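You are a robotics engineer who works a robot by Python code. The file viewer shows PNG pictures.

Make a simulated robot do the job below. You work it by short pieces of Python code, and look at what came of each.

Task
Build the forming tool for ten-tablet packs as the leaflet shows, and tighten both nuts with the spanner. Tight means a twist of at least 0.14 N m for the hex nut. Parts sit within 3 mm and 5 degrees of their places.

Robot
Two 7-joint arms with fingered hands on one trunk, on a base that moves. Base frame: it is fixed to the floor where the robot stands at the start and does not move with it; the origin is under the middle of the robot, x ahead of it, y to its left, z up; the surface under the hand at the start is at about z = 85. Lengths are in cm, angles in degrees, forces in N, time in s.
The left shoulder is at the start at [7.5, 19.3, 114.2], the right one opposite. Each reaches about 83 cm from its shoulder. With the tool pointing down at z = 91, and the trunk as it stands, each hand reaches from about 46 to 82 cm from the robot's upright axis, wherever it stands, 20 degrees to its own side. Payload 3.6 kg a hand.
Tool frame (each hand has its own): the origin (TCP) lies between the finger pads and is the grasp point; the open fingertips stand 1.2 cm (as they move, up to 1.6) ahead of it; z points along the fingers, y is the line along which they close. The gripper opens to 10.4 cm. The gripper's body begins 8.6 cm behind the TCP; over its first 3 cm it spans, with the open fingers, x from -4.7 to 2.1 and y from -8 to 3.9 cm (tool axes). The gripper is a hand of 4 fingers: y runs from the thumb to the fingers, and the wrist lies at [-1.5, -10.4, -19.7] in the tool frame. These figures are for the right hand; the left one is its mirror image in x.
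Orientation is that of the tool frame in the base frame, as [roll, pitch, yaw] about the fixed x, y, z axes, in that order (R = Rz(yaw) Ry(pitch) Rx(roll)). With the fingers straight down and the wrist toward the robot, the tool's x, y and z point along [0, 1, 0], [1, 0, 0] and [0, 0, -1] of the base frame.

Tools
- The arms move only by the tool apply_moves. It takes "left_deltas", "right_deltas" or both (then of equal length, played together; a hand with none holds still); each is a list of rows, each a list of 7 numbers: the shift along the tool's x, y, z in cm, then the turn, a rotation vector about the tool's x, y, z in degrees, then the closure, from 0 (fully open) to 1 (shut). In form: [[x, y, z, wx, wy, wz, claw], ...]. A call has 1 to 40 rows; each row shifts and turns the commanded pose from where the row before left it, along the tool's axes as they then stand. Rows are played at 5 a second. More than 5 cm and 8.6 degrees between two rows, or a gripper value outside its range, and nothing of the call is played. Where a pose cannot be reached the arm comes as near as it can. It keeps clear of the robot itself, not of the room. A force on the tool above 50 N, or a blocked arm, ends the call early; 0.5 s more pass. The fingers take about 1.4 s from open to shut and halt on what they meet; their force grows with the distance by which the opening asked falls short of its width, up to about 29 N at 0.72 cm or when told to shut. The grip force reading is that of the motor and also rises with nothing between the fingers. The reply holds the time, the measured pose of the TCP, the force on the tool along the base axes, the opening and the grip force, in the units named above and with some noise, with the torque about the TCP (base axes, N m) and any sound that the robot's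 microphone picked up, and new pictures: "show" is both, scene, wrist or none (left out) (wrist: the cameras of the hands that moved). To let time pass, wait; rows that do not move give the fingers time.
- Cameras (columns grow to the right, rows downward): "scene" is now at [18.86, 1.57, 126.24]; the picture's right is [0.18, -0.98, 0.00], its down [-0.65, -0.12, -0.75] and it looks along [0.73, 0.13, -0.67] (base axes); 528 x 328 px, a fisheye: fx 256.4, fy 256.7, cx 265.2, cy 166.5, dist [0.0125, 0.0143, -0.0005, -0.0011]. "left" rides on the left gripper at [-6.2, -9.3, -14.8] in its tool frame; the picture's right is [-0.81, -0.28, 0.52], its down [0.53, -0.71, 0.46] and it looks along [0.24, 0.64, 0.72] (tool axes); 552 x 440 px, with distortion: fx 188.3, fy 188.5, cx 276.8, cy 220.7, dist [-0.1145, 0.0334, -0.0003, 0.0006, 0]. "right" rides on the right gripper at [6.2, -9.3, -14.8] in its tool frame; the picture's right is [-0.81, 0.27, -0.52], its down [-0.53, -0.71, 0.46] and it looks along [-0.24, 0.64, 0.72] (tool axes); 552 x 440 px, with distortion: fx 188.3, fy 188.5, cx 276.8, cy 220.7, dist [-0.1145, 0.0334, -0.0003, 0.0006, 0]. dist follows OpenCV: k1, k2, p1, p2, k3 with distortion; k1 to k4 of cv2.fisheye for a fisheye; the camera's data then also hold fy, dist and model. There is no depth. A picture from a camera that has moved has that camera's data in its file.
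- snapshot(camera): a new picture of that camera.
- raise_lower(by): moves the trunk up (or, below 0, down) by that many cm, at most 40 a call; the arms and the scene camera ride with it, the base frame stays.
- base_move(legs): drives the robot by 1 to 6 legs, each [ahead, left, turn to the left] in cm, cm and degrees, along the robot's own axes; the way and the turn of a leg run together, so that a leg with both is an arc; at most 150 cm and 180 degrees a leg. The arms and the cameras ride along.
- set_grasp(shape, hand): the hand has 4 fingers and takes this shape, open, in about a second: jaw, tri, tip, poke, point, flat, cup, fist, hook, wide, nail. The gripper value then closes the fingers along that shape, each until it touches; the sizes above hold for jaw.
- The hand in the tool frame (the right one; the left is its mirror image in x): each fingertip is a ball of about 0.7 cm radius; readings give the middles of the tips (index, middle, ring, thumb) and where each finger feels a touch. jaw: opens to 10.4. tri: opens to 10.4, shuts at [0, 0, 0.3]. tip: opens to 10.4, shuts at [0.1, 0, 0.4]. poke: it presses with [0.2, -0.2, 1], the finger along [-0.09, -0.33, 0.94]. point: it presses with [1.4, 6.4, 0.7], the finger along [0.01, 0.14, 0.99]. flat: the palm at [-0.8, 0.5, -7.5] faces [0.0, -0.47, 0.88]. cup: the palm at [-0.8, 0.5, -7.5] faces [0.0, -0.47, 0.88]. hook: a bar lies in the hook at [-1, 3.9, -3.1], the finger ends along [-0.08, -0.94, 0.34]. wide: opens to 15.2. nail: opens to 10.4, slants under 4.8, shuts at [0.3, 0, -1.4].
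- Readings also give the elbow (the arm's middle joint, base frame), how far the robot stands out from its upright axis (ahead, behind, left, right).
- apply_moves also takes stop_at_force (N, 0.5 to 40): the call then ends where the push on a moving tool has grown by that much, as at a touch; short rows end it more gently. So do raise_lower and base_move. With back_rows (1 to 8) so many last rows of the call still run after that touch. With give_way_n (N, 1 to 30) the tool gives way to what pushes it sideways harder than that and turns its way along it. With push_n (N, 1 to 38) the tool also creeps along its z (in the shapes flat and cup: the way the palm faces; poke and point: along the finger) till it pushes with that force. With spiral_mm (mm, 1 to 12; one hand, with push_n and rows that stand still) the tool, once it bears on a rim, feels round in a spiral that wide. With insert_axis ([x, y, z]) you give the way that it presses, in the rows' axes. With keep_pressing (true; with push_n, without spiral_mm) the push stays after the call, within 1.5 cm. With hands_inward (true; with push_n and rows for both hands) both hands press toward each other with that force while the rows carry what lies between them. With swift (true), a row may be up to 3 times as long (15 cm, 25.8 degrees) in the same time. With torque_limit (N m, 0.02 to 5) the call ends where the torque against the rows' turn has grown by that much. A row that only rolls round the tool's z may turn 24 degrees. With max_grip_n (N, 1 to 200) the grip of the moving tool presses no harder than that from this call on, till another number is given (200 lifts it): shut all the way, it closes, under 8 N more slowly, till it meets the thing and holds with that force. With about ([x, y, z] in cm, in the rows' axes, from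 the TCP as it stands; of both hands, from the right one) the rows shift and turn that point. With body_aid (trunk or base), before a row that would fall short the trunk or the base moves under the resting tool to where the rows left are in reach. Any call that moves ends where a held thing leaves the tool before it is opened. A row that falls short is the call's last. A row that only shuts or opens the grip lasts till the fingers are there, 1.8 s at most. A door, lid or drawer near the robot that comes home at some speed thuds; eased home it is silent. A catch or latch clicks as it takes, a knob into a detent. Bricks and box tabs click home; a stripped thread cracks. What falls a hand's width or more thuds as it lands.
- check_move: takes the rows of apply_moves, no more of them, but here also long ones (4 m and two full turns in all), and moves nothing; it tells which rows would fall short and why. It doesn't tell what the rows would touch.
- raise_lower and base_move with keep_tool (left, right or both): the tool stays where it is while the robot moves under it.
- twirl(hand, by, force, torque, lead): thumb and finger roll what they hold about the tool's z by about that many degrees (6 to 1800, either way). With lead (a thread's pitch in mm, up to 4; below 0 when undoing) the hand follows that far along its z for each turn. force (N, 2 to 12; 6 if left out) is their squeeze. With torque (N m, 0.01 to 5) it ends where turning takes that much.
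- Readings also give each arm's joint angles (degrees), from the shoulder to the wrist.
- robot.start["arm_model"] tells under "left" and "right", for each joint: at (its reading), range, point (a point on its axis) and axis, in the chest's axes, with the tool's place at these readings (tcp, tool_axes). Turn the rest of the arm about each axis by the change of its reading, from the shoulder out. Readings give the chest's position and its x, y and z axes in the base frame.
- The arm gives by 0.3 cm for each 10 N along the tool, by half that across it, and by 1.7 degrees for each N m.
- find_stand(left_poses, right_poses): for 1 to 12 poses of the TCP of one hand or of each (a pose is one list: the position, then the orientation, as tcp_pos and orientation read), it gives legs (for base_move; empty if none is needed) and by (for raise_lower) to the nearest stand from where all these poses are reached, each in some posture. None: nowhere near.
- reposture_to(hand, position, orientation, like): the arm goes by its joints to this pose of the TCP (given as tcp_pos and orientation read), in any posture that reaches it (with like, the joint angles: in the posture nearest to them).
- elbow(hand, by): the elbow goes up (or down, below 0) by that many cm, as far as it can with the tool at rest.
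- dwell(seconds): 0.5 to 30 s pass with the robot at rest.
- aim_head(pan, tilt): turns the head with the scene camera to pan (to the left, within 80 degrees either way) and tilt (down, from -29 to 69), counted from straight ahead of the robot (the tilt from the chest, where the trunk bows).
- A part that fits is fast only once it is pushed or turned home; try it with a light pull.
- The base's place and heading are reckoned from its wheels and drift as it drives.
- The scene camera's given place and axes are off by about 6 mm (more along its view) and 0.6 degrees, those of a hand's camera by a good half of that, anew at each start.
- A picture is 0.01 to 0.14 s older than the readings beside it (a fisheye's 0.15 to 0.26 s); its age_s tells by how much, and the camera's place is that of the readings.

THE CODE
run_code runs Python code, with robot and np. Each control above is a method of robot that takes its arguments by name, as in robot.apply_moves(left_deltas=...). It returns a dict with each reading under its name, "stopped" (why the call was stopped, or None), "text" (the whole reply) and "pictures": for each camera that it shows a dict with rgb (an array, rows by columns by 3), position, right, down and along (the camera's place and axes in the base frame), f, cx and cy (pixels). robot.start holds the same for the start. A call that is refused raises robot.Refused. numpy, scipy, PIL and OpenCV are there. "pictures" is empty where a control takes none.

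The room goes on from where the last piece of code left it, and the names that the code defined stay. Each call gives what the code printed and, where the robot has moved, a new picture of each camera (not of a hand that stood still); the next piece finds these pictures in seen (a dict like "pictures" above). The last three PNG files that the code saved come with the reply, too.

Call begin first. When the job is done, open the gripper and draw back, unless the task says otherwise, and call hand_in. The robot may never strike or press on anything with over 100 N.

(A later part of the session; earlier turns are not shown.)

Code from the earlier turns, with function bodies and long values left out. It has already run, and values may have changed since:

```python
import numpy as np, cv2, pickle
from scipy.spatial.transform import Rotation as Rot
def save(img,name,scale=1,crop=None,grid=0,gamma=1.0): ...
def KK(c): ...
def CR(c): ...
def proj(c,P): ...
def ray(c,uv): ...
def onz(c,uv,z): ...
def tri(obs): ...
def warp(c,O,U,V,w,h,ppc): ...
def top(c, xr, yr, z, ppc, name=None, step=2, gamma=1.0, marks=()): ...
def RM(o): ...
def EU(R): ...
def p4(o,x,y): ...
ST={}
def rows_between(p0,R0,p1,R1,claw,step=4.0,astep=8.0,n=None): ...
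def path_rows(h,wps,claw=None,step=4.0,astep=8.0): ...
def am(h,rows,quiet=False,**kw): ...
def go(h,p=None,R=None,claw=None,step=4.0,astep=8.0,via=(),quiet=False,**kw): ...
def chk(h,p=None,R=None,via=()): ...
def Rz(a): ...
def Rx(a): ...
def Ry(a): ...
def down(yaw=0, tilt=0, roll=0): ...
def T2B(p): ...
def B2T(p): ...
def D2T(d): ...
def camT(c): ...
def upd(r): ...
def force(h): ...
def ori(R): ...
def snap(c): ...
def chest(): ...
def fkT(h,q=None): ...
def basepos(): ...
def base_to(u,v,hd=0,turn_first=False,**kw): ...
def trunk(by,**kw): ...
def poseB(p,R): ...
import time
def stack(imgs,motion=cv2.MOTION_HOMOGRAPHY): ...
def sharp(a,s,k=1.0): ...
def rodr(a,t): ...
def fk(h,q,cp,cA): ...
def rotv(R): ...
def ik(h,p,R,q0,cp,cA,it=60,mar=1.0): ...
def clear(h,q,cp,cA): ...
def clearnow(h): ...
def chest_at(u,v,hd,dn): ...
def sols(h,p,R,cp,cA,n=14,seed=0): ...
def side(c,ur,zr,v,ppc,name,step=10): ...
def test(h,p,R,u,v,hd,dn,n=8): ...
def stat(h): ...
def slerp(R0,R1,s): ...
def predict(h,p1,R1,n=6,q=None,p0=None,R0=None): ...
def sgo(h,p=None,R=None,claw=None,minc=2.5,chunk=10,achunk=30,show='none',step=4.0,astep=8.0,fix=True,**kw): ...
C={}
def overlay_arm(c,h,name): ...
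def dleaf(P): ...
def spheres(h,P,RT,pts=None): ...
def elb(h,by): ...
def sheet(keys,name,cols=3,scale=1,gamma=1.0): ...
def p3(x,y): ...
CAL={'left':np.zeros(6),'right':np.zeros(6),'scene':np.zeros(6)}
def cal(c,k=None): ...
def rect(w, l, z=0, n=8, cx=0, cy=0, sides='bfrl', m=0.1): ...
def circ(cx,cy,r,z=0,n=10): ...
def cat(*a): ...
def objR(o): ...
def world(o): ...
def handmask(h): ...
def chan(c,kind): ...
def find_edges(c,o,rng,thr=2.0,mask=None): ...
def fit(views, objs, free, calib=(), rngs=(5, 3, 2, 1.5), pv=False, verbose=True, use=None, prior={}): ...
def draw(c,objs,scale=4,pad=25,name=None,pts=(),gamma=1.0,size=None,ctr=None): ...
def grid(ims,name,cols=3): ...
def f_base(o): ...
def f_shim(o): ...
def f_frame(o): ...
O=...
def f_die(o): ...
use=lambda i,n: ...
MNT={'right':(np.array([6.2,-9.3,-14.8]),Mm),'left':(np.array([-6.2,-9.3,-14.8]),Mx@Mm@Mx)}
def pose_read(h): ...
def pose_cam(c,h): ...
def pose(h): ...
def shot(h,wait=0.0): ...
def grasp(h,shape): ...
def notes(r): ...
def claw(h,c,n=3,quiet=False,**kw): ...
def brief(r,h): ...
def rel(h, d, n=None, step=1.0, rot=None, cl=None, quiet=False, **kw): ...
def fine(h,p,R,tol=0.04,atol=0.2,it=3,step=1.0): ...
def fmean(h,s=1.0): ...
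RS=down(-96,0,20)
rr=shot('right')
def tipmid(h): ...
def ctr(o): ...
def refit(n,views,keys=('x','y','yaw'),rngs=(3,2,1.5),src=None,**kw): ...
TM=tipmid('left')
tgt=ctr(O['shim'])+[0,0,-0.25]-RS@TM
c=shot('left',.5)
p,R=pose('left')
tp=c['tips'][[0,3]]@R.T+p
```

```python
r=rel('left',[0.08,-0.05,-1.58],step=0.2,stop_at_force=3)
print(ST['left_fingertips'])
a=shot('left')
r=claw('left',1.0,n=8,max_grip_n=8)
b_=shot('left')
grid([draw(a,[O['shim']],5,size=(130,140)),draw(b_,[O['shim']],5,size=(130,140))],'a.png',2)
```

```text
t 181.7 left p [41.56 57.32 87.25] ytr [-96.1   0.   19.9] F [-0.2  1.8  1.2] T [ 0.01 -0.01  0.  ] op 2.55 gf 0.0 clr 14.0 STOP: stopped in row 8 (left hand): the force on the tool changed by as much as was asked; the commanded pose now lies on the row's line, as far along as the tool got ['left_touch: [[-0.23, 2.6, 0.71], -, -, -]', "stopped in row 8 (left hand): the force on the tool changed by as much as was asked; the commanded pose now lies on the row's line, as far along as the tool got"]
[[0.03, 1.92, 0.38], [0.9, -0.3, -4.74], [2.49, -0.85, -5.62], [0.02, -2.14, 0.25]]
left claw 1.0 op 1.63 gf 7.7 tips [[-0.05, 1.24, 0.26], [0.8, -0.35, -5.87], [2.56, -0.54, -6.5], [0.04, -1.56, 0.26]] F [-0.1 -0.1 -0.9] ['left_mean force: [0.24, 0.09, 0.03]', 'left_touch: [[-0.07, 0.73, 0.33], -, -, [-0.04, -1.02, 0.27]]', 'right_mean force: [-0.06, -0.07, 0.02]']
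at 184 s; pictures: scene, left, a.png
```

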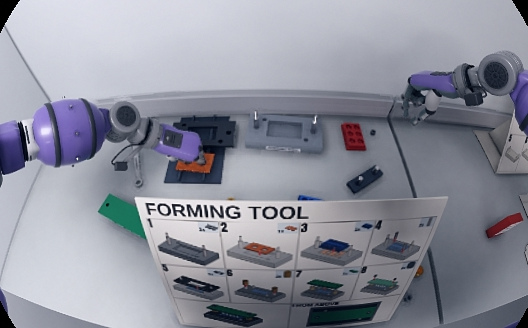

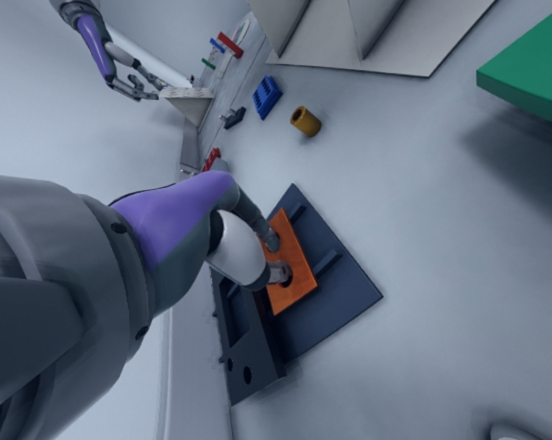

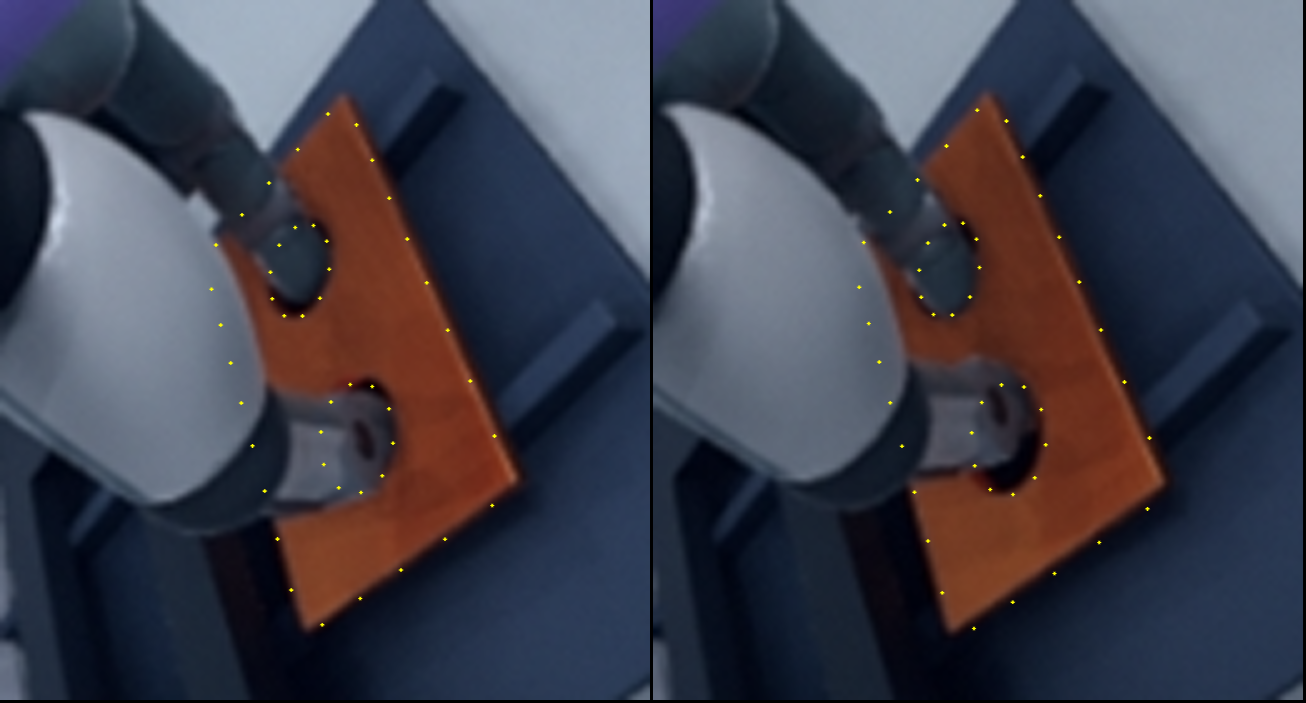

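```python
def attach(h,o):
    p,R=pose(h); return dict(t=R.T@(ctr(o)-p),R=R.T@objR(o))
def held(h,a,o,pR=None):
    p,R=pose(h) if pR is None else pR; o=dict(o); o['x'],o['y'],o['z']=[float(x) for x in p+R@a['t']]
    o['yaw'],o['pit'],o['rol']=[float(x) for x in Rot.from_matrix(R@a['R']).as_euler('ZYX',degrees=True)]; return o
def tool_for(a,p,Ro):
    R=Ro@a['R'].T; return np.asarray(p,float)-R@a['t'],R
K6=('x','y','z','yaw','pit','rol')
o=refit('shim',[b_]); A=attach('left',o)
r=rel('left',[0,0,2.5],step=0.6)
c=shot('left',.5)
o=refit('shim',[c],K6,src=held('left',A,O['shim'])); print(held('left',A,O['shim']))
draw(c,[o],5,size=(130,140),name='a.png');
```

```text
n 22 median |res| px 0.16
shim {'x': 41.887, 'y': 57.128, 'z': 87.118, 'yaw': -6.202, 'w': 5.803, 'l': 9.215, 'hy': 2.009, 'hr': 1.017}
t 185.5 left p [41.72 57.1  88.42] ytr [-96.1  -0.1  19.9] F [-0.6 -0.3  1.1] T [0.02 0.02 0.05] op 0.33 gf 0.1 clr 14.2 STOP: stopped in row 4 (left hand): the held thing left the tool; the commanded pose is now the measured one ['stopped in row 4 (left hand): the held thing left the tool; the commanded pose is now the measured one']
n 13 median |res| px 0.198
shim {'x': 40.584, 'y': 58.655, 'z': 89.391, 'yaw': -24.946, 'w': 5.803, 'l': 9.215, 'hy': 2.009, 'hr': 1.017, 'pit': 7.01, 'rol': -37.269}
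{'fn': <function f_shim at 0x7fba6a21f060>, 'ch': 'orange', 'x': 41.88339466090401, 'y': 57.15049640826567, 'z': 88.31817435129123, 'yaw': -6.165066028037962, 'w': 5.803239032686199, 'l': 9.215419212115213, 'hy': 2.00874970353948, 'hr': 1.0171248753850728, 'pit': 0.08297101544056223, 'rol': -0.10128919733732558}
at 186 s; pictures: scene, left, a.png
```

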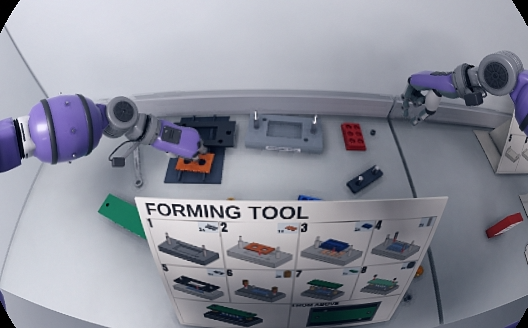

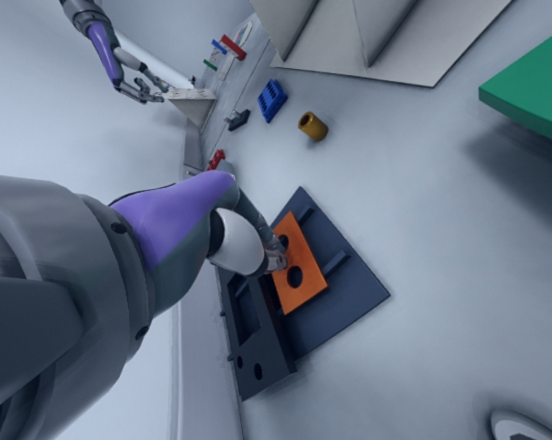

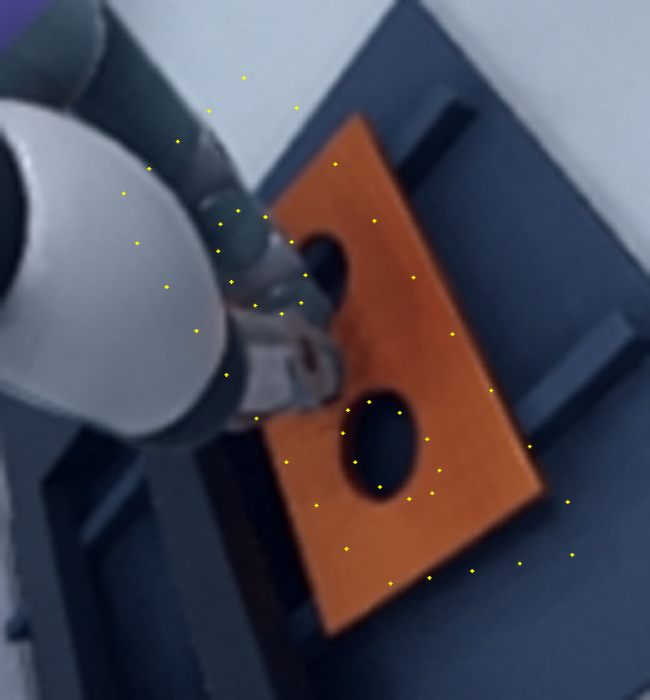

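```python
r=rel('left',[0,0,0.6],step=0.6,quiet=True)
claw('left',.79,n=4)
c=shot('left',.5); o=refit('shim',[c]); O['shim'].update(x=o['x'],y=o['y'],yaw=o['yaw'])
TM=tipmid('left'); RS=down(o['yaw']-90,0,20)
tgt=ctr(O['shim'])+[0,0,-0.55]-RS@TM
fine('left',tgt+[0,0,1.6],RS,tol=.08)
d=tgt-pose('left')[0]; print(d)
r=rel('left',d,step=0.2,stop_at_force=4)
print(pose('left')[0]+pose('left')[1]@tipmid('left'))
draw(shot('left'),[o],5,size=(130,140),name='a.png');
```

```text
left claw 0.79 op 2.15 gf 0.1 tips [[0.01, 1.83, 0.43], [0.77, -0.27, -4.67], [2.51, -0.74, -5.53], [0.0, -1.9, 0.27]] F [-0.1  1.1 -0.3] ['left_mean force: [0.08, 0.11, 0.03]', 'right_mean force: [-0.28, -0.07, -0.12]']
n 36 median |res| px 0.16
shim {'x': 41.881, 'y': 57.305, 'z': 87.118, 'yaw': -5.519, 'w': 5.803, 'l': 9.215, 'hy': 2.009, 'hr': 1.017}
left fine [41.8  57.26 88.55] [-95.5  -0.1  20. ] err [ 0.04 -0.03  0.05] clr 14.2
[-0.04  0.03 -1.65]
t 193.0 left p [41.81 57.34 86.77] ytr [-95.6  -0.1  20. ] F [0.8 0.4 0.5] T [ 0.02 -0.03  0.02] op 2.15 gf 0.1 clr 14.1  []
[41.94 57.36 86.45]
at 193 s; pictures: scene, left, a.png
```

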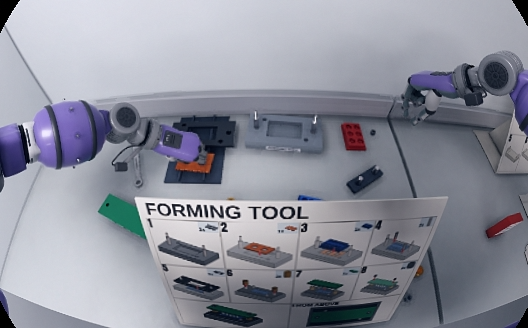

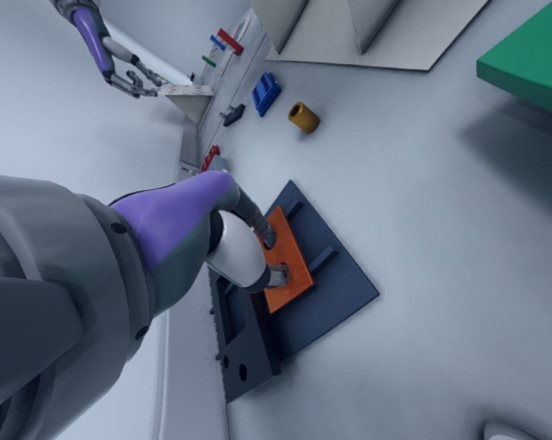

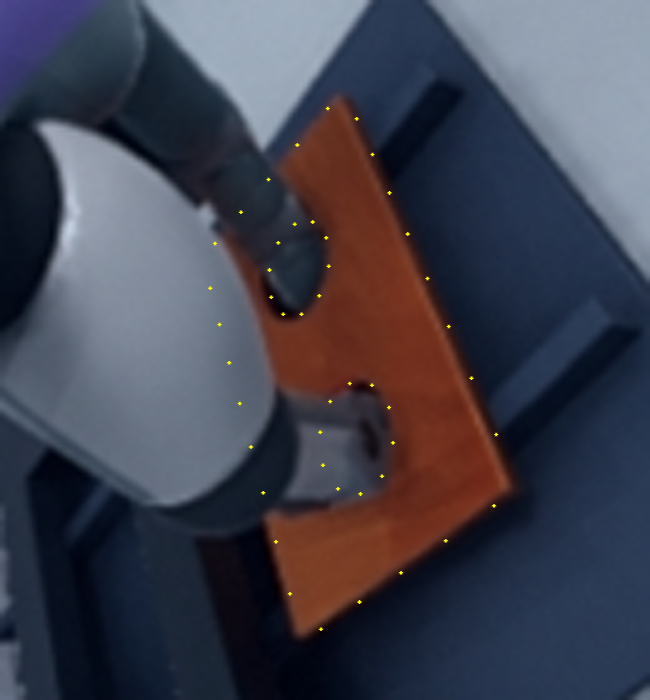

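```python
r=claw('left',1.0,n=6,max_grip_n=6)
b_=shot('left'); o=refit('shim',[b_]); A=attach('left',o)
r=rel('left',[0,0,2.0],step=0.25)
c=shot('left',.5); print(ST['left_fingertips'],ST.get('left_touch'))
o2=held('left',A,O['shim'])
grid([draw(b_,[o],5,size=(130,140)),draw(c,[o2],5,size=(130,140))],'a.png',2)
```

```text
left claw 1.0 op 1.4 gf 5.7 tips [[-0.15, 1.35, 0.36], [0.86, -0.27, -5.54], [2.45, -0.54, -6.38], [0.03, -1.65, 0.35]] F [ 0.5 -0.7  0. ] ['left_mean force: [0.0, -0.1, 0.0]', 'left_touch: [[-0.03, 0.76, 0.27], -, -, [0.03, -0.96, 0.36]]', 'right_mean force: [0.09, -0.01, -0.31]']
n 21 median |res| px 0.119
shim {'x': 41.903, 'y': 57.416, 'z': 87.118, 'yaw': -6.087, 'w': 5.803, 'l': 9.215, 'hy': 2.009, 'hr': 1.017}
t 196.7 left p [41.75 57.32 88.75] ytr [-95.5  -0.1  19.9] F [ 0.1  0.4 -1.3] T [0.01 0.01 0.02] op 1.39 gf 6.1 clr 14.2  ['left_touch: [[0.0, 0.84, 0.34], -, -, [0.01, -0.95, 0.27]]']
[[-0.15, 1.35, 0.36], [0.79, -0.32, -5.79], [2.49, -0.56, -6.41], [0.03, -1.65, 0.35]] [[-0.03, 0.83, 0.3], None, None, [-0.02, -1.03, 0.32]]
at 197 s; pictures: scene, left, a.png
```

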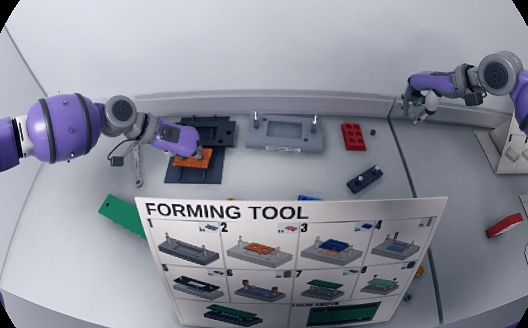

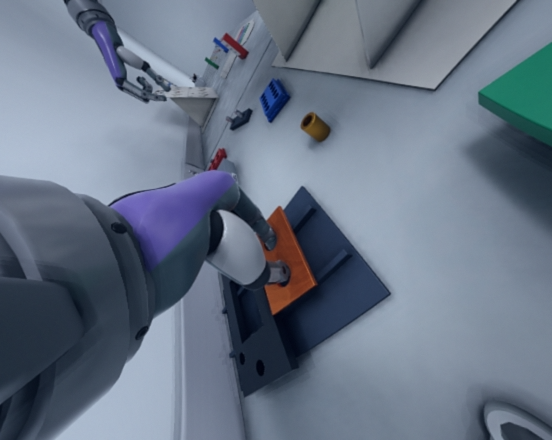

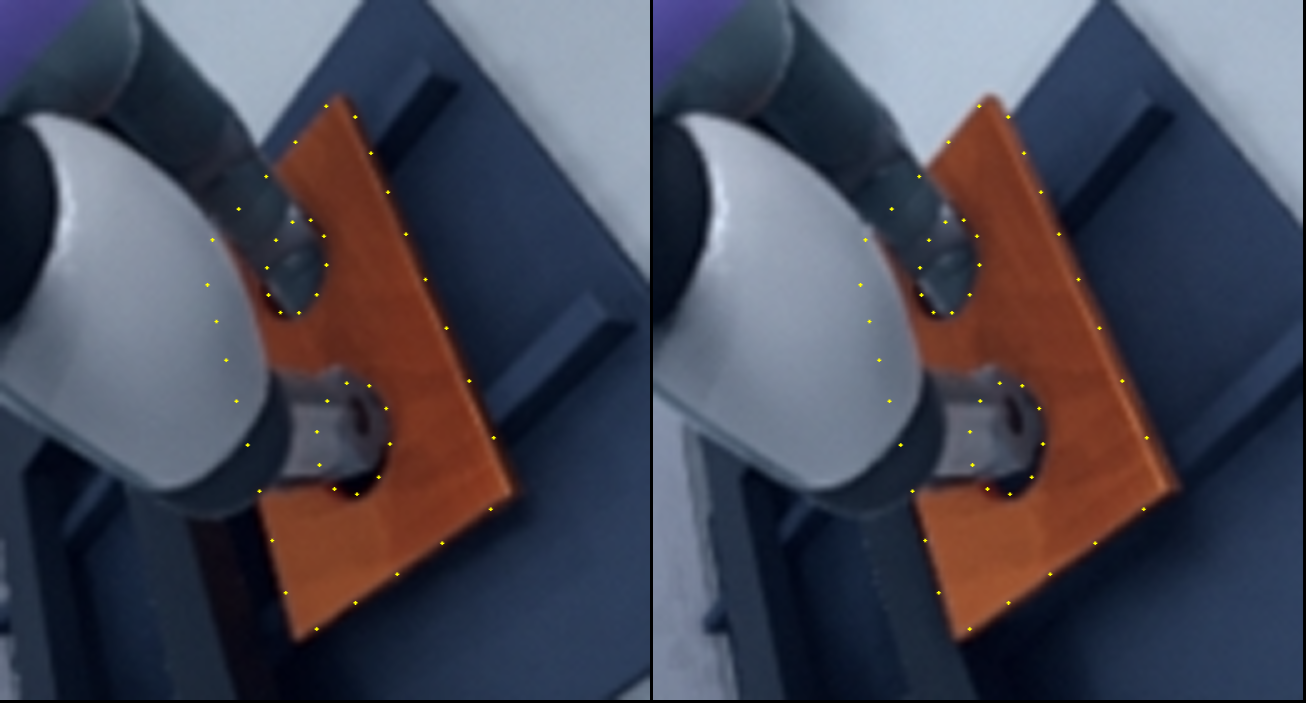

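```python
sgo('left',[42,57,98],RS,step=2.5)
pb=ctr(O['base']); pT,RT_=tool_for(A,pb+[0,0,1.8],objR(O['base'])); print(pT,ori(RT_))
sgo('left',[pT[0],pT[1],98],RT_,step=2.5)
elb('left',3)
sgo('left',pT,RT_,chunk=3,step=1.5)
fine('left',pT,RT_,tol=.08)
c=shot('left',.5); o2=held('left',A,O['shim'])
draw(c,[o2,O['base']],6,size=(150,160),name='a.png'); print(o2)
```

```text
left at [41.91 56.98 98.02] [-95.5   0.3  20.3] q [ 114.   57. -117.   98.  127.  -37.  -86.] clear 15.0 op 1.39 F [ 0.6  0.2 -1.9]
[51.67 34.24 89.8 ] [-94.91  -0.16  19.97]
left at [51.68 34.2  98.04] [-95.3  -0.3  20.2] q [ 109.   15. -112.   66.  126.  -34.  -70.] clear 9.7 op 1.27 F [ 0.4  0.7 -1.4]
left q [ 115.   12. -124.   67.  144.  -29.  -79.] clear 11.2 el [ 27.2  62.1 128.6]
left at [51.56 34.01 89.82] [-95.    0.2  20.3] q [ 100.   11. -114.   58.  132.  -30.  -81.] clear 5.6 op 1.35 F [ 0.9  0.1 -1.5]
left fine [51.77 34.12 89.81] [-95.   -0.2  19.9] err [ 0.1  -0.12  0.01] clr 5.6
{'fn': <function f_shim at 0x7fba6a21f060>, 'ch': 'orange', 'x': 51.85633100615455, 'y': 34.181529429861655, 'z': 90.12020785802703, 'yaw': -5.474191840141694, 'w': 5.803239032686199, 'l': 9.215419212115213, 'hy': 2.00874970353948, 'hr': 1.0171248753850728, 'pit': 0.03558531759946113, 'rol': 0.0057626361540092114}
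at 208 s; pictures: scene, left, a.png
```

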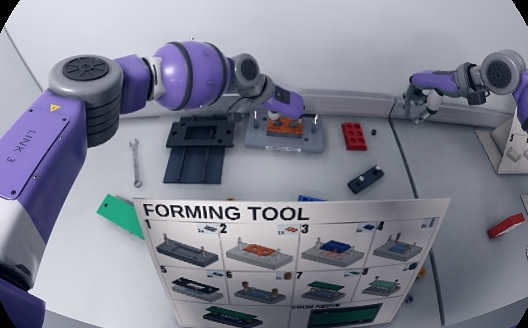

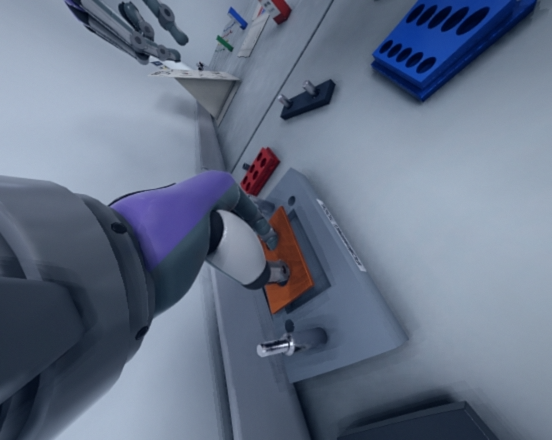

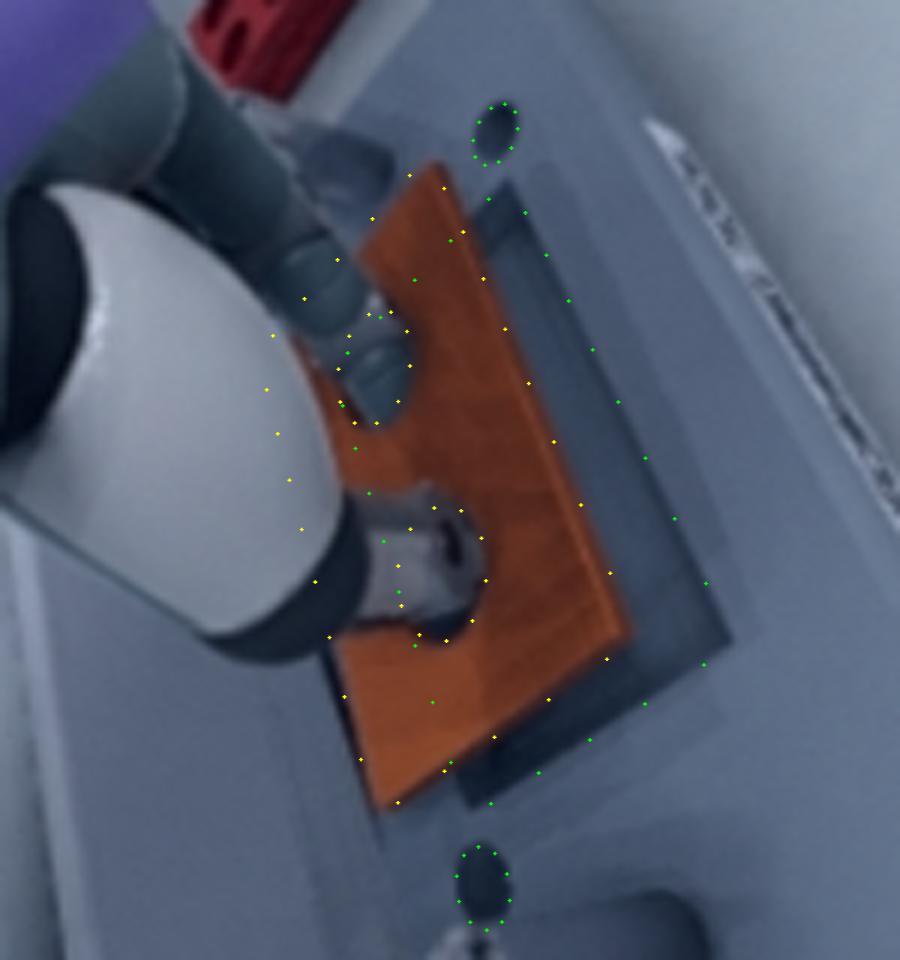

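```python
r=rel('left',[-0.1,0.12,-1.0],step=0.25,stop_at_force=2)
c=shot('left'); o2=held('left',A,O['shim']); print(ctr(o2)-pb)
if not r['stopped']:
    d=pb-ctr(o2); d[2]=-1.6
    r=rel('left',d,step=0.15,stop_at_force=2)
c2=shot('left'); o3=held('left',A,O['shim']); print(ctr(o3)-pb)
grid([draw(c,[o2,O['base']],5,size=(130,150)),draw(c2,[O['base']],5,size=(130,150))],'a.png',2)
```

```text
t 209.7 left p [51.58 34.2  88.86] ytr [-94.8  -0.3  19.9] F [ 0.3 -0.1 -2.1] T [-0.02  0.03  0.  ] op 1.35 gf 6.4 clr 5.1  ['left_touch: [[-0.12, 0.71, 0.41], -, -, [-0.06, -1.04, 0.39]]']
[-0.09 -0.04  0.86]
t 211.5 left p [51.77 34.31 88.07] ytr [-94.7  -0.2  19.9] F [ 0.1  0.3 -0.6] T [-0.03  0.01  0.01] op 1.25 gf 5.7 clr 4.5 STOP: stopped in row 6 (left hand): the force on the tool changed by as much as was asked; the commanded pose now lies on the row's line, as far along as the tool got ['left_touch: [[-0.1, 1.01, 0.61], -, -, [-0.09, -0.94, 0.29]]', "stopped in row 6 (left hand): the force on the tool changed by as much as was asked; the commanded pose now lies on the row's line, as far along as the tool got"]
[0.1  0.07 0.07]
at 212 s; pictures: scene, left, a.png
```

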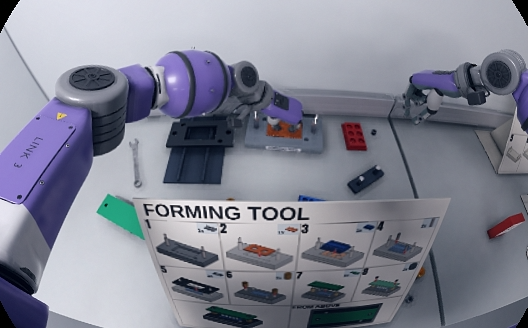

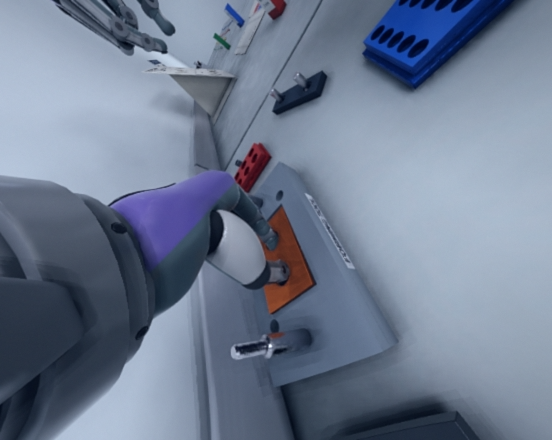

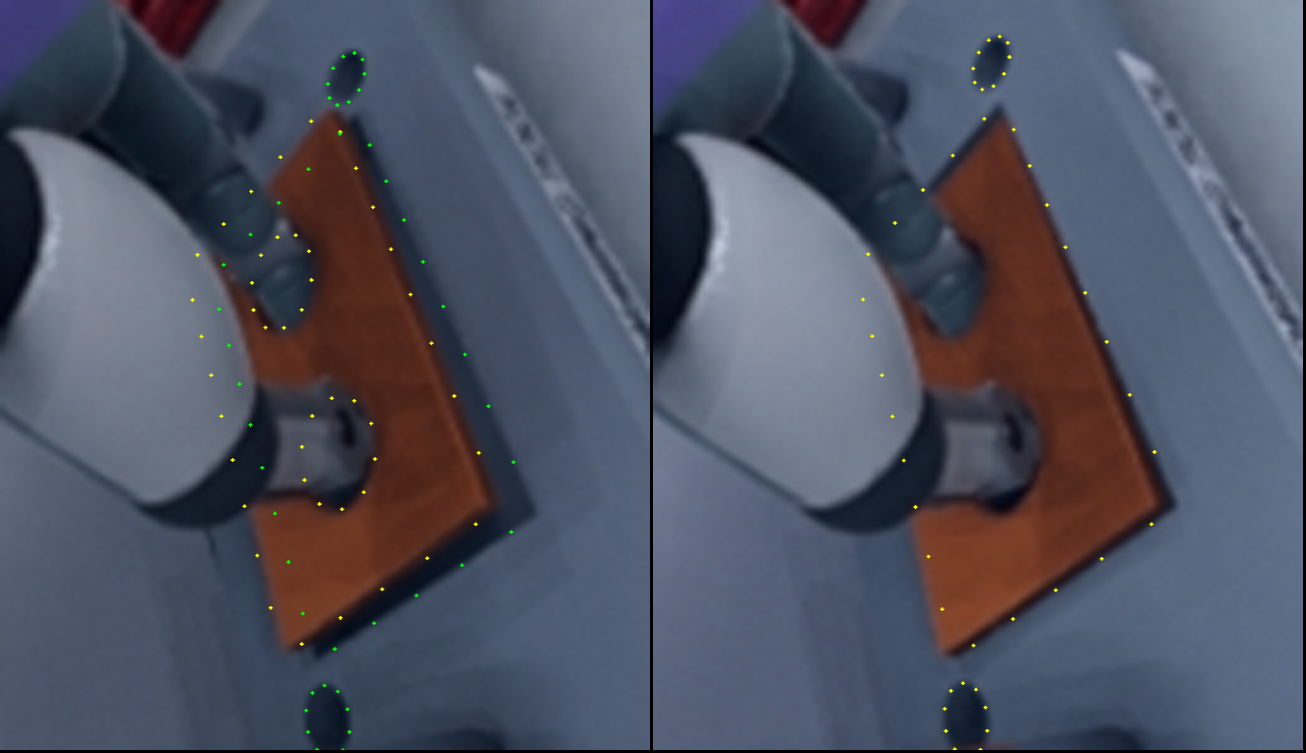

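```python
r=claw('left',.79,n=5)
a=shot('left',.5)
r=rel('left',[0,0,3],step=0.4)
b_=shot('left',.5)
grid([draw(a,[O['base']],5,size=(130,150)),draw(b_,[O['base']],5,size=(130,150))],'a.png',2)
```

```text
left claw 0.79 op 2.36 gf 0.0 tips [[0.1, 1.75, 0.43], [0.74, -0.48, -4.84], [2.52, -0.78, -5.53], [0.03, -1.79, 0.32]] F [ 0.4 -0.1  0.5] ['left_mean force: [-0.03, -0.02, 0.01]', 'right_mean force: [-0.08, 0.11, 0.12]']
t 216.1 left p [51.72 34.28 91.15] ytr [-94.8  -0.3  20. ] F [ 0.9 -0.3 -0.2] T [0.02 0.04 0.  ] op 2.36 gf 0.1 clr 6.4  []
at 217 s; pictures: scene, left, a.png
```

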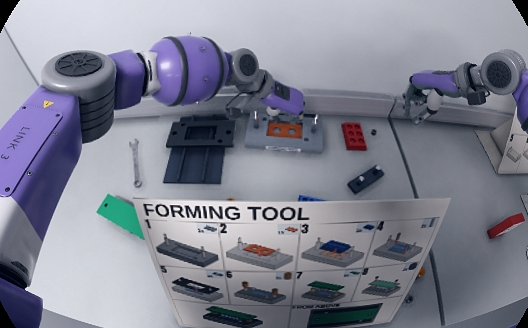

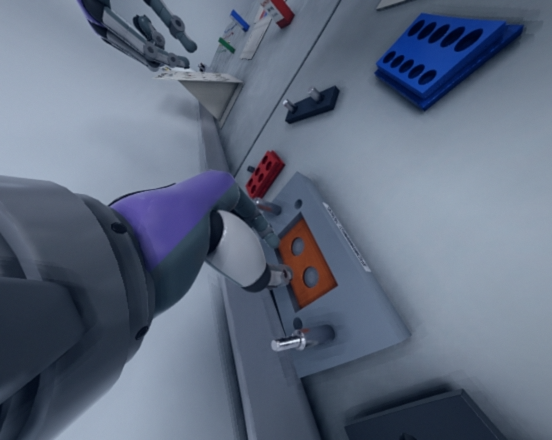

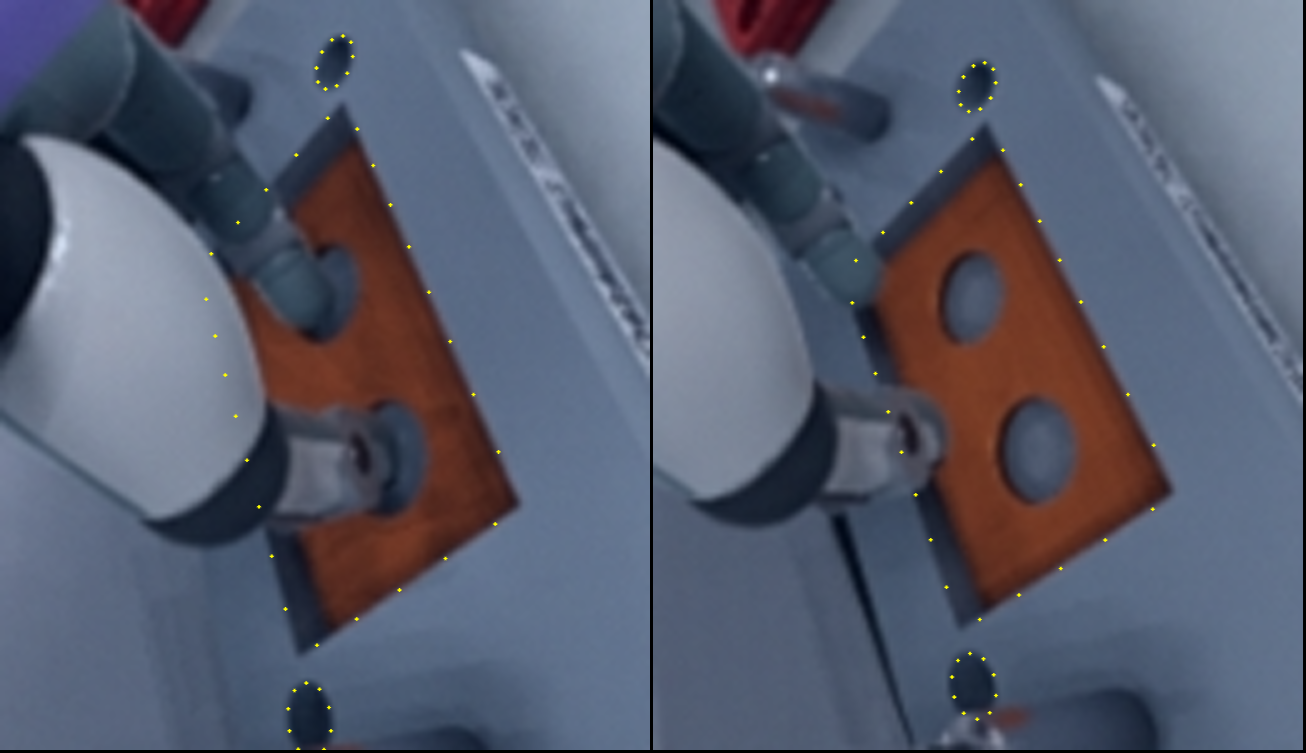

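```python
C['l12']=b_
sgo('left',[50,36,100],RS)
grasp('left','jaw')
for k,p,R in [('l13',[46,42,100],down(-60,0,35)),('l14',[48,46,100],down(-30,25,0)),('l15',[44,48,100],down(-20,-22,0)),('l16',[46,52,101],down(-10,0,-25))]:
    try:
        sgo('left',p,R); C[k]=shot('left',.6)
    except RuntimeError as e: print(k,e)
sgo('left',[42,70,108],down(-10))
grasp('right','jaw')
for k,p,R in [('r9',[46,25,101],down(50,0,-30)),('r10',[48,23,100],down(30,22,0)),('r11',[44,21,100],down(20,-22,0)),('r12',[46,17,101],down(10,0,25))]:
    try:
        sgo('right',p,R); C[k]=shot('right',.6)
    except RuntimeError as e: print(k,e)
sgo('right',[42,15,104],down(30))
sheet([k for k in['l13','l14','l15','l16','r9','r10','r11','r12'] if k in C],'a.png',4,0.8)
```

```text
left at [49.95 36.2  99.98] [-95.7   0.3  19.9] q [ 115.   20. -117.   75.  131.  -32.  -70.] clear 12.4 op 2.36 F [ 0.9  0.2 -0.1]
left at [46.2  42.12 99.89] [-59.9   0.2  34.8] q [ 87.  34. -83. 111.  31. -63.  13.] clear 4.4 op 9.86 F [-0.3  0.4 -0.4]
left at [ 47.9   45.88 100.13] [-29.9  25.4   0.3] q [ 69.  46. -65. 111.  27. -41.  43.] clear 6.0 op 9.86 F [-0.3  0.4 -0.5]
left at [ 44.09  47.65 100.09] [-20.  -22.1  -0. ] q [ 91.  30. -72.  88.  67. -86.  34.] clear 9.4 op 9.86 F [ 0.4 -0.4  0.3]
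left at [ 45.82  52.15 101.15] [-10.2  -0.2 -24.8] q [ 73.  52. -58. 102.  68. -54.  42.] clear 12.5 op 9.86 F [-0.4 -0.3  0. ]
left at [ 41.99  70.03 107.77] [-10.1  -0.2   0.3] q [ 81.  72. -56. 111.  70. -68.  26.] clear 17.4 op 9.86 F [-0.4 -0.   0.5]
right at [ 45.97  25.2  101.07] [ 49.9   0.1 -29.8] q [101.  50. -96. 116.  39. -57.  23.] clear 6.1 op 9.62 F [ 0.6 -0.2 -0.6]
right at [ 47.92  23.13 100.01] [30.3 22.   0.3] q [ 86.  62. -86. 109.  38. -27.  44.] clear 5.6 op 9.62 F [-0.3 -0.4  1.3]
right at [ 44.02  20.88 100.15] [ 20.  -21.8  -0. ] q [105.  46. -94.  92.  81. -71.  29.] clear 10.6 op 9.62 F [ 0.  -0.1  0.6]
right at [ 46.09  16.83 101.  ] [10.3  0.1 25.2] q [ 94.  66. -86.  98.  90. -38.  28.] clear 11.8 op 9.62 F [-0.3  0.1 -0.6]
right at [ 42.06  15.15 104.15] [30.1  0.1  0.2] q [101.  70. -86. 112.  77. -52.  16.] clear 11.6 op 9.62 F [0.  0.3 0.6]
at 257 s; pictures: scene, right, left, a.png
```

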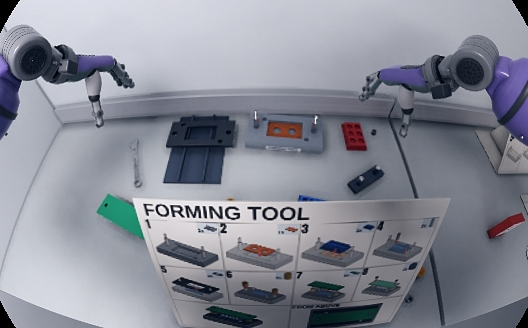

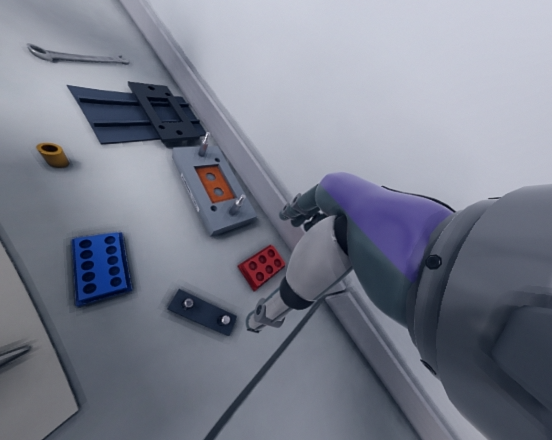

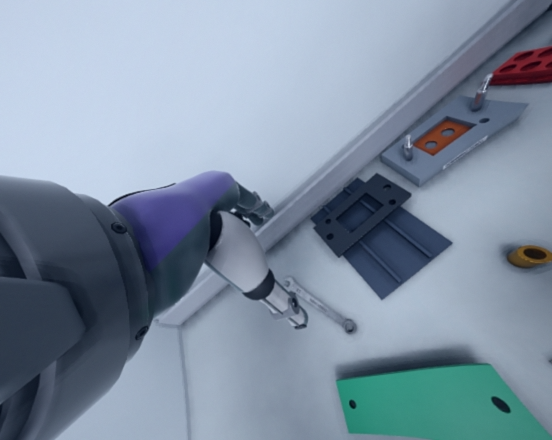

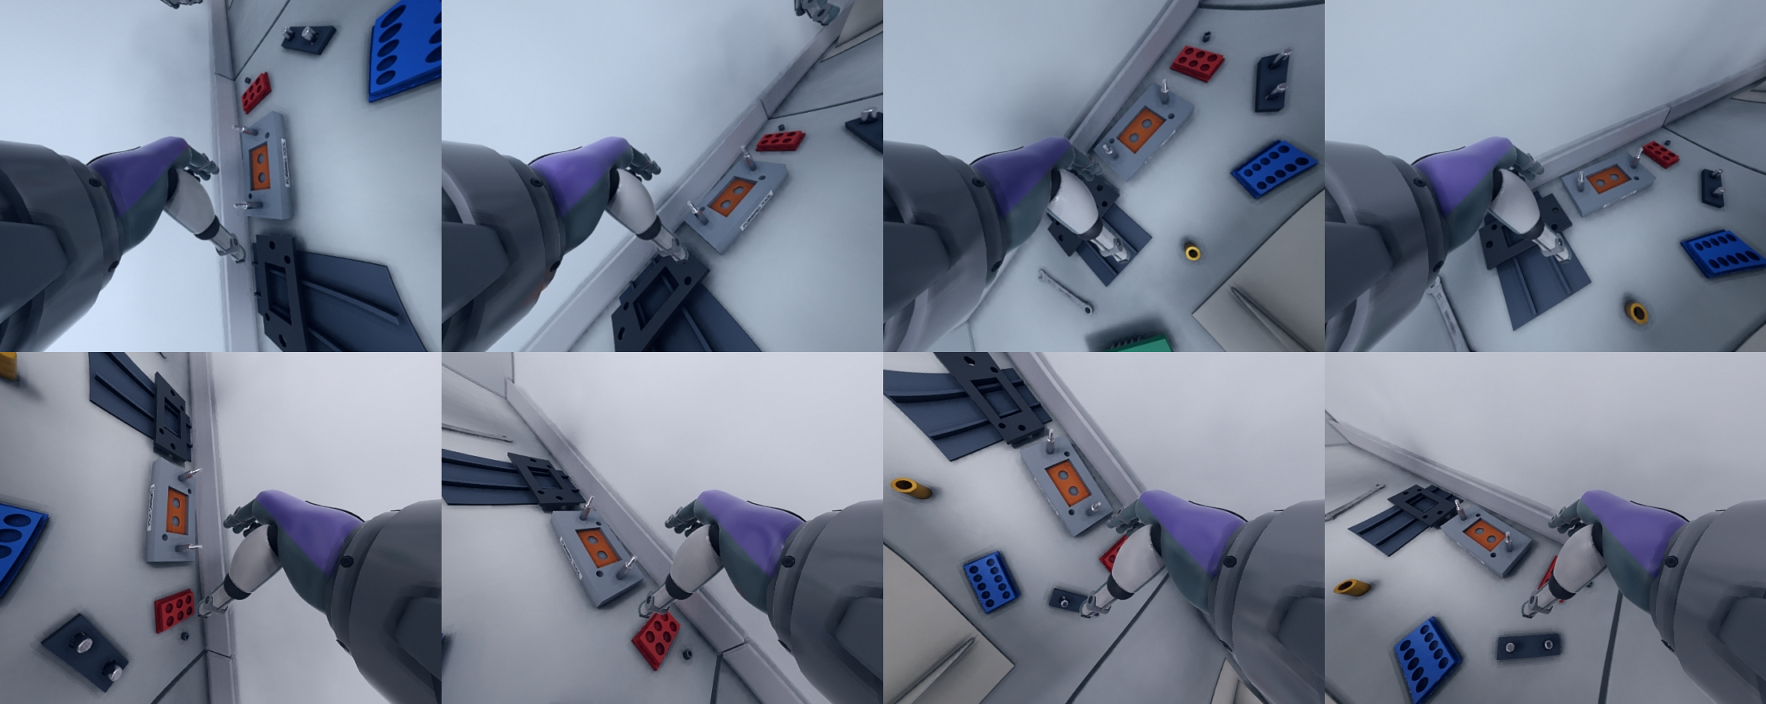

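```python
lib9=r'''
def fit(views,objs,free,calib=(),rngs=(5,3,2,1.5),pv=False,verbose=True,use=None,prior={},nit=5):
    nv=len(views); nf=len(free); ng=nf+6*len(calib); D=np.zeros((nv,6))
    def cams(): return [cal(cal(v,CAL[v['cam']]),D[i]) if not v.get('cal') else cal(v,D[i]) for i,v in enumerate(views)]
    def setx(x):
        for (n,k),v in zip(free,x): objs[n][k]=float(v)
        for j,h in enumerate(calib): CAL[h]=x[nf+6*j:nf+6*j+6].copy()
        if pv: D[:]=x[ng:].reshape(nv,6)
    x=np.r_[[objs[n].get(k,0.) for n,k in free],np.ravel([CAL[h] for h in calib]),np.zeros(6*nv if pv else 0)]
    x0=x.copy(); pw=np.full(len(x),1e-3)
    for j,f in enumerate(free):
        if f in prior: x0[j],s_=prior[f]; pw[j]=.3/s_
    for j in range(len(calib)): x0[nf+6*j:nf+6*j+6]=0; pw[nf+6*j:nf+6*j+6]=.3/np.array([.5,.5,.5,.4,.4,.4])
    if pv: pw[ng:]=np.tile(.3/np.array([.06,.06,.06,.04,.04,.04]),nv)
    for rng in rngs:
        setx(x); cs=cams()
        E={(i,n):find_edges(c,o,rng) for i,c in enumerate(cs) for n,o in objs.items() if use is None or use(i,n)}
        E={k:e for k,e in E.items() if len(e)>=4}
        vi=np.concatenate([np.full(len(e),i) for (i,n),e in E.items()])
        def res(x,split=False):
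            setx(x); cs=cams(); Wd={n:world(o)[0] for n,o in objs.items()}; r={}
            for (i,n),e in E.items(): r[i,n]=((proj(cs[i],Wd[n][e[:,0].astype(int)])-e[:,1:3])*e[:,3:5]).sum(1)
            return r if split else np.concatenate(list(r.values()))
        for it in range(nit):
            r=res(x)
            if it%3==0:
                J=np.zeros((len(r),len(x)))
                for j in range(ng):
                    y=x.copy(); y[j]+=1e-3; J[:,j]=(res(y)-r)/1e-3
                if pv:
                    for j in range(6):
                        y=x.copy(); y[ng+j::6]+=1e-3; J[np.arange(len(r)),ng+6*vi+j]=(res(y)-r)/1e-3
            fs=(0.2+rng*0.1)*(2 if it==0 else 1); w=1/(1+(r/fs)**2)
            H=J.T@(J*w[:,None])+np.diag(pw**2); x=x-np.linalg.solve(H,J.T@(w*r)+pw**2*(x-x0))
    r=res(x,True); setx(x); sd=0.3*np.sqrt(np.diag(np.linalg.inv(H)))
    if verbose:
        al=np.concatenate(list(r.values())); print('n',len(al),'med|res|',np.median(np.abs(al)).round(2),end=' ')
        if verbose>1: print({k:(len(v),float(np.median(np.abs(v)).round(2))) for k,v in r.items()})
        for n,o in objs.items(): print(n,' '.join('%s=%.2f(%.2f)'%(k,o[k],sd[j]) for j,(m,k) in enumerate(free) if m==n))
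        for j,h in enumerate(calib): print(h,CAL[h].round(3),sd[nf+6*j:nf+6*j+6],'tool shift',MNT[h][1]@CAL[h][3:] if h in MNT else '')
    return cams(),D
def ctr(o): return np.array([o['x'],o['y'],o['z']])
def tipmid(h):
    t=np.array(ST[h+'_fingertips']); return (t[0]+t[3])/2
def refit(n,views,keys=('x','y','yaw'),rngs=(3,2,1.5),src=None,**kw):
    o=dict(O[n] if src is None else src); fit(views,{n:o},[(n,k) for k in keys],rngs=rngs,**kw); return o
def attach(h,o,pR=None):
    p,R=pose(h) if pR is None else pR; return dict(t=R.T@(ctr(o)-p),R=R.T@objR(o))
def held(h,a,o,pR=None):
    p,R=pose(h) if pR is None else pR; o=dict(o); o['x'],o['y'],o['z']=[float(x) for x in p+R@a['t']]
    o['yaw'],o['pit'],o['rol']=[float(x) for x in Rot.from_matrix(R@a['R']).as_euler('ZYX',degrees=True)]; return o
def tool_for(a,p,Ro):
    R=Ro@a['R'].T; return np.asarray(p,float)-R@a['t'],R
def so(o): return ' '.join('%s=%.2f'%(k,o.get(k,0)) for k in K6)
K6=('x','y','z','yaw','pit','rol')
'''
open('lib9.py','w').write(lib9); exec(lib9)
def f_base2(o): return cat((rect(o['pw'],o['pl']),0),(circ(o['dx'],o['dy'],o['dr']),1),(circ(-o['dx'],-o['dy'],o['dr']),1))
def f_dholes(o): return cat((circ(o['dx'],o['dy'],o['dr']),1),(circ(-o['dx'],-o['dy'],o['dr']),1))
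def f_dieh(o): return cat(*[(circ(a*o['hx'],b*o['hy'],o['hr'],n=6),1) for a in(-1,1) for b in(-2,-1,0,1,2)])
def f_shimh(o): return cat((circ(0,o['hy'],o['hr']),1),(circ(0,-o['hy'],o['hr']),1))
OO={'base':O['base'],'shim0':dict(O['shim'],x=41.895,y=57.279,yaw=-6.03),'die':dict(O['die'],fn=f_dieh,ch='gray'),'frame':O['frame'],'shim':dict(O['shim'],fn=f_shimh,x=51.75,y=34.3,z=87.5,yaw=-5.4)}
keys='l1 l2 l3 l4 l5 l6 l7 l8 l9 l10 l12 l13 l14 l15 l16 r1 r2 r3 r4 r5 r6 r7 r8 r9 r10 r11 r12'.split(); views=[C[k] for k in keys]
U={'base':'l1 l2 l3 l4 l5 l6 l8 r1 r2 r3 r4 r5 r6 l9 l10 l12 l13 l14 l15 l16 r9 r10 r11 r12','shim0':'l1 l2 l3 l5 l6 l7 l8 r6 r7 r8','die':'r7 r8 r6 l15 l16 r11 r12 l9 l10','frame':'l1 l6 l7 l8 r2 r6 l13 r9 r11','shim':'l12 l13 l14 l15 l16 r9 r10 r11 r12'}
use=lambda i,n: keys[i] in U[n].split()
free=[('base',k) for k in 'x y z yaw pw pl dx dy dr'.split()]+[('shim0',k) for k in 'x y z yaw w l hy hr'.split()]+[('die',k) for k in 'x y z yaw hx hy hr'.split()]+[('frame',k) for k in 'x y z yaw dx dy dr sy sr ww wl'.split()]+[('shim',k) for k in 'x y z yaw rol'.split()]
t0=time.time(); cs,D=fit(views,OO,free,calib=('left','right'),rngs=(2.5,1.5),use=use,pv=True); print(time.time()-t0, D.std(0))
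```

```text
n 2723 med|res| 0.08 base x=51.77(0.02) y=34.30(0.02) z=88.01(0.04) yaw=-5.34(0.08) pw=5.90(0.01) pl=9.30(0.01) dx=3.11(0.01) dy=5.71(0.01) dr=0.61(0.00)
shim0 x=41.88(0.03) y=57.26(0.03) z=86.82(0.04) yaw=-5.95(0.09) w=5.80(0.01) l=9.22(0.01) hy=2.01(0.01) hr=1.02(0.00)
die x=29.34(0.03) y=27.70(0.02) z=86.79(0.04) yaw=-14.35(0.07) hx=1.36(0.00) hy=1.56(0.00) hr=0.64(0.00)
frame x=51.01(0.03) y=56.96(0.03) z=87.50(0.04) yaw=0.11(0.07) dx=3.11(0.01) dy=5.71(0.01) dr=0.61(0.00) sy=7.61(0.01) sr=0.71(0.00) ww=4.94(0.01) wl=8.54(0.02)
shim x=51.81(0.02) y=34.38(0.02) z=87.13(0.04) yaw=-4.93(0.26) rol=0.16(0.30)
left [ 0.05  0.01  0.12  0.1   0.16 -0.15] [0.05 0.05 0.05 0.04 0.03 0.04] tool shift [-0.03 -0.24  0.01]
right [-0.25  0.21  0.03 -0.1  -0.16  0.11] [0.05 0.05 0.05 0.03 0.03 0.04] tool shift [0.14 0.15 0.06]
3.8302159309387207 [0.04 0.04 0.04 0.04 0.04 0.04]
at 257 s; pictures: none, as the robot has not moved
```

```python
ZT=85.0
O['base']=OO['base'];O['frame']=OO['frame'];O['dieh']=OO['die'];O['shim']=OO['shim']
O['die'].update({k:OO['die'][k] for k in('x','y','z','yaw','hx','hy','hr')})
print('gussets',onz(cal(C['r8']),[(125,225),(178,115),(108,296),(193,97)],85.2))
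c8=cal(C['r8']); 
for yaw,tilt,roll in[(75.65,0,0),(75.65,0,15),(75.65,0,25),(165.65,0,0)]:
    R=down(yaw,tilt,roll); p=np.array([29.34,27.7,86.9])
    q=None;p0=None;R0=None;out=[]
    for pp,RR in[([36,22,98],down(70)),([31,27.7,95],R),(p,R)]:
        cm,em,q=predict('right',pp,RR,10,q,p0,R0); p0,R0=np.array(pp,float),RR; out.append((round(cm,1),round(em,2)))
    S=sols('right',p,R,*chest(),n=14)
    print(yaw,roll,out,q.round(),'best',[(round(x[0],1),x[1].round()) for x in S[:2]])
```

```text
gussets [[21.65 22.31 85.2 ]
 [21.57 48.03 85.2 ]
 [22.82 13.74 85.2 ]
 [22.5  56.75 85.2 ]]
75.65 0 [(5.6, np.float64(0.0)), (1.0, np.float64(0.01)), (-1.7, np.float64(0.01))] [ 81.  58. -97. 115.  77. -35. -21.] best [(-1.7, array([ 112.,   49., -137.,  115., -102.,   13.,  171.])), (-1.9, array([ 47.,  53., -54., 115.,  71., -55., -29.]))]
75.65 15 [(5.6, np.float64(0.0)), (4.9, np.float64(0.01)), (2.3, np.float64(0.01))] [ 80.  54. -93. 103. 104. -44. -38.] best [(2.3, array([ 100.,   51., -120.,  103.,  -59.,   31.,  134.])), (0.0, array([ 48.,  47., -49., 103.,  86., -66., -35.]))]
75.65 25 [(5.6, np.float64(0.0)), (5.7, np.float64(0.03)), (3.5, np.float64(0.01))] [ 79.  51. -91.  94. 116. -52. -44.] best [(5.0, array([114., -22., 145.,  94.,  92.,  80.,  43.])), (4.5, array([  96.,   48., -115.,   94.,  -47.,   42.,  127.]))]
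165.65 0 [(5.6, np.float64(0.0)), (2.9, np.float64(0.0)), (0.2, np.float64(0.01))] [  86.   33.  -94.   86.  107.  -87. -115.] best [(0.3, array([  92.,   32., -104.,   86.,  113.,  -82., -117.])), (0.3, array([ 115.,   18., -143.,   86.,  -34.,   61.,   45.]))]
at 257 s; pictures: none, as the robot has not moved
```

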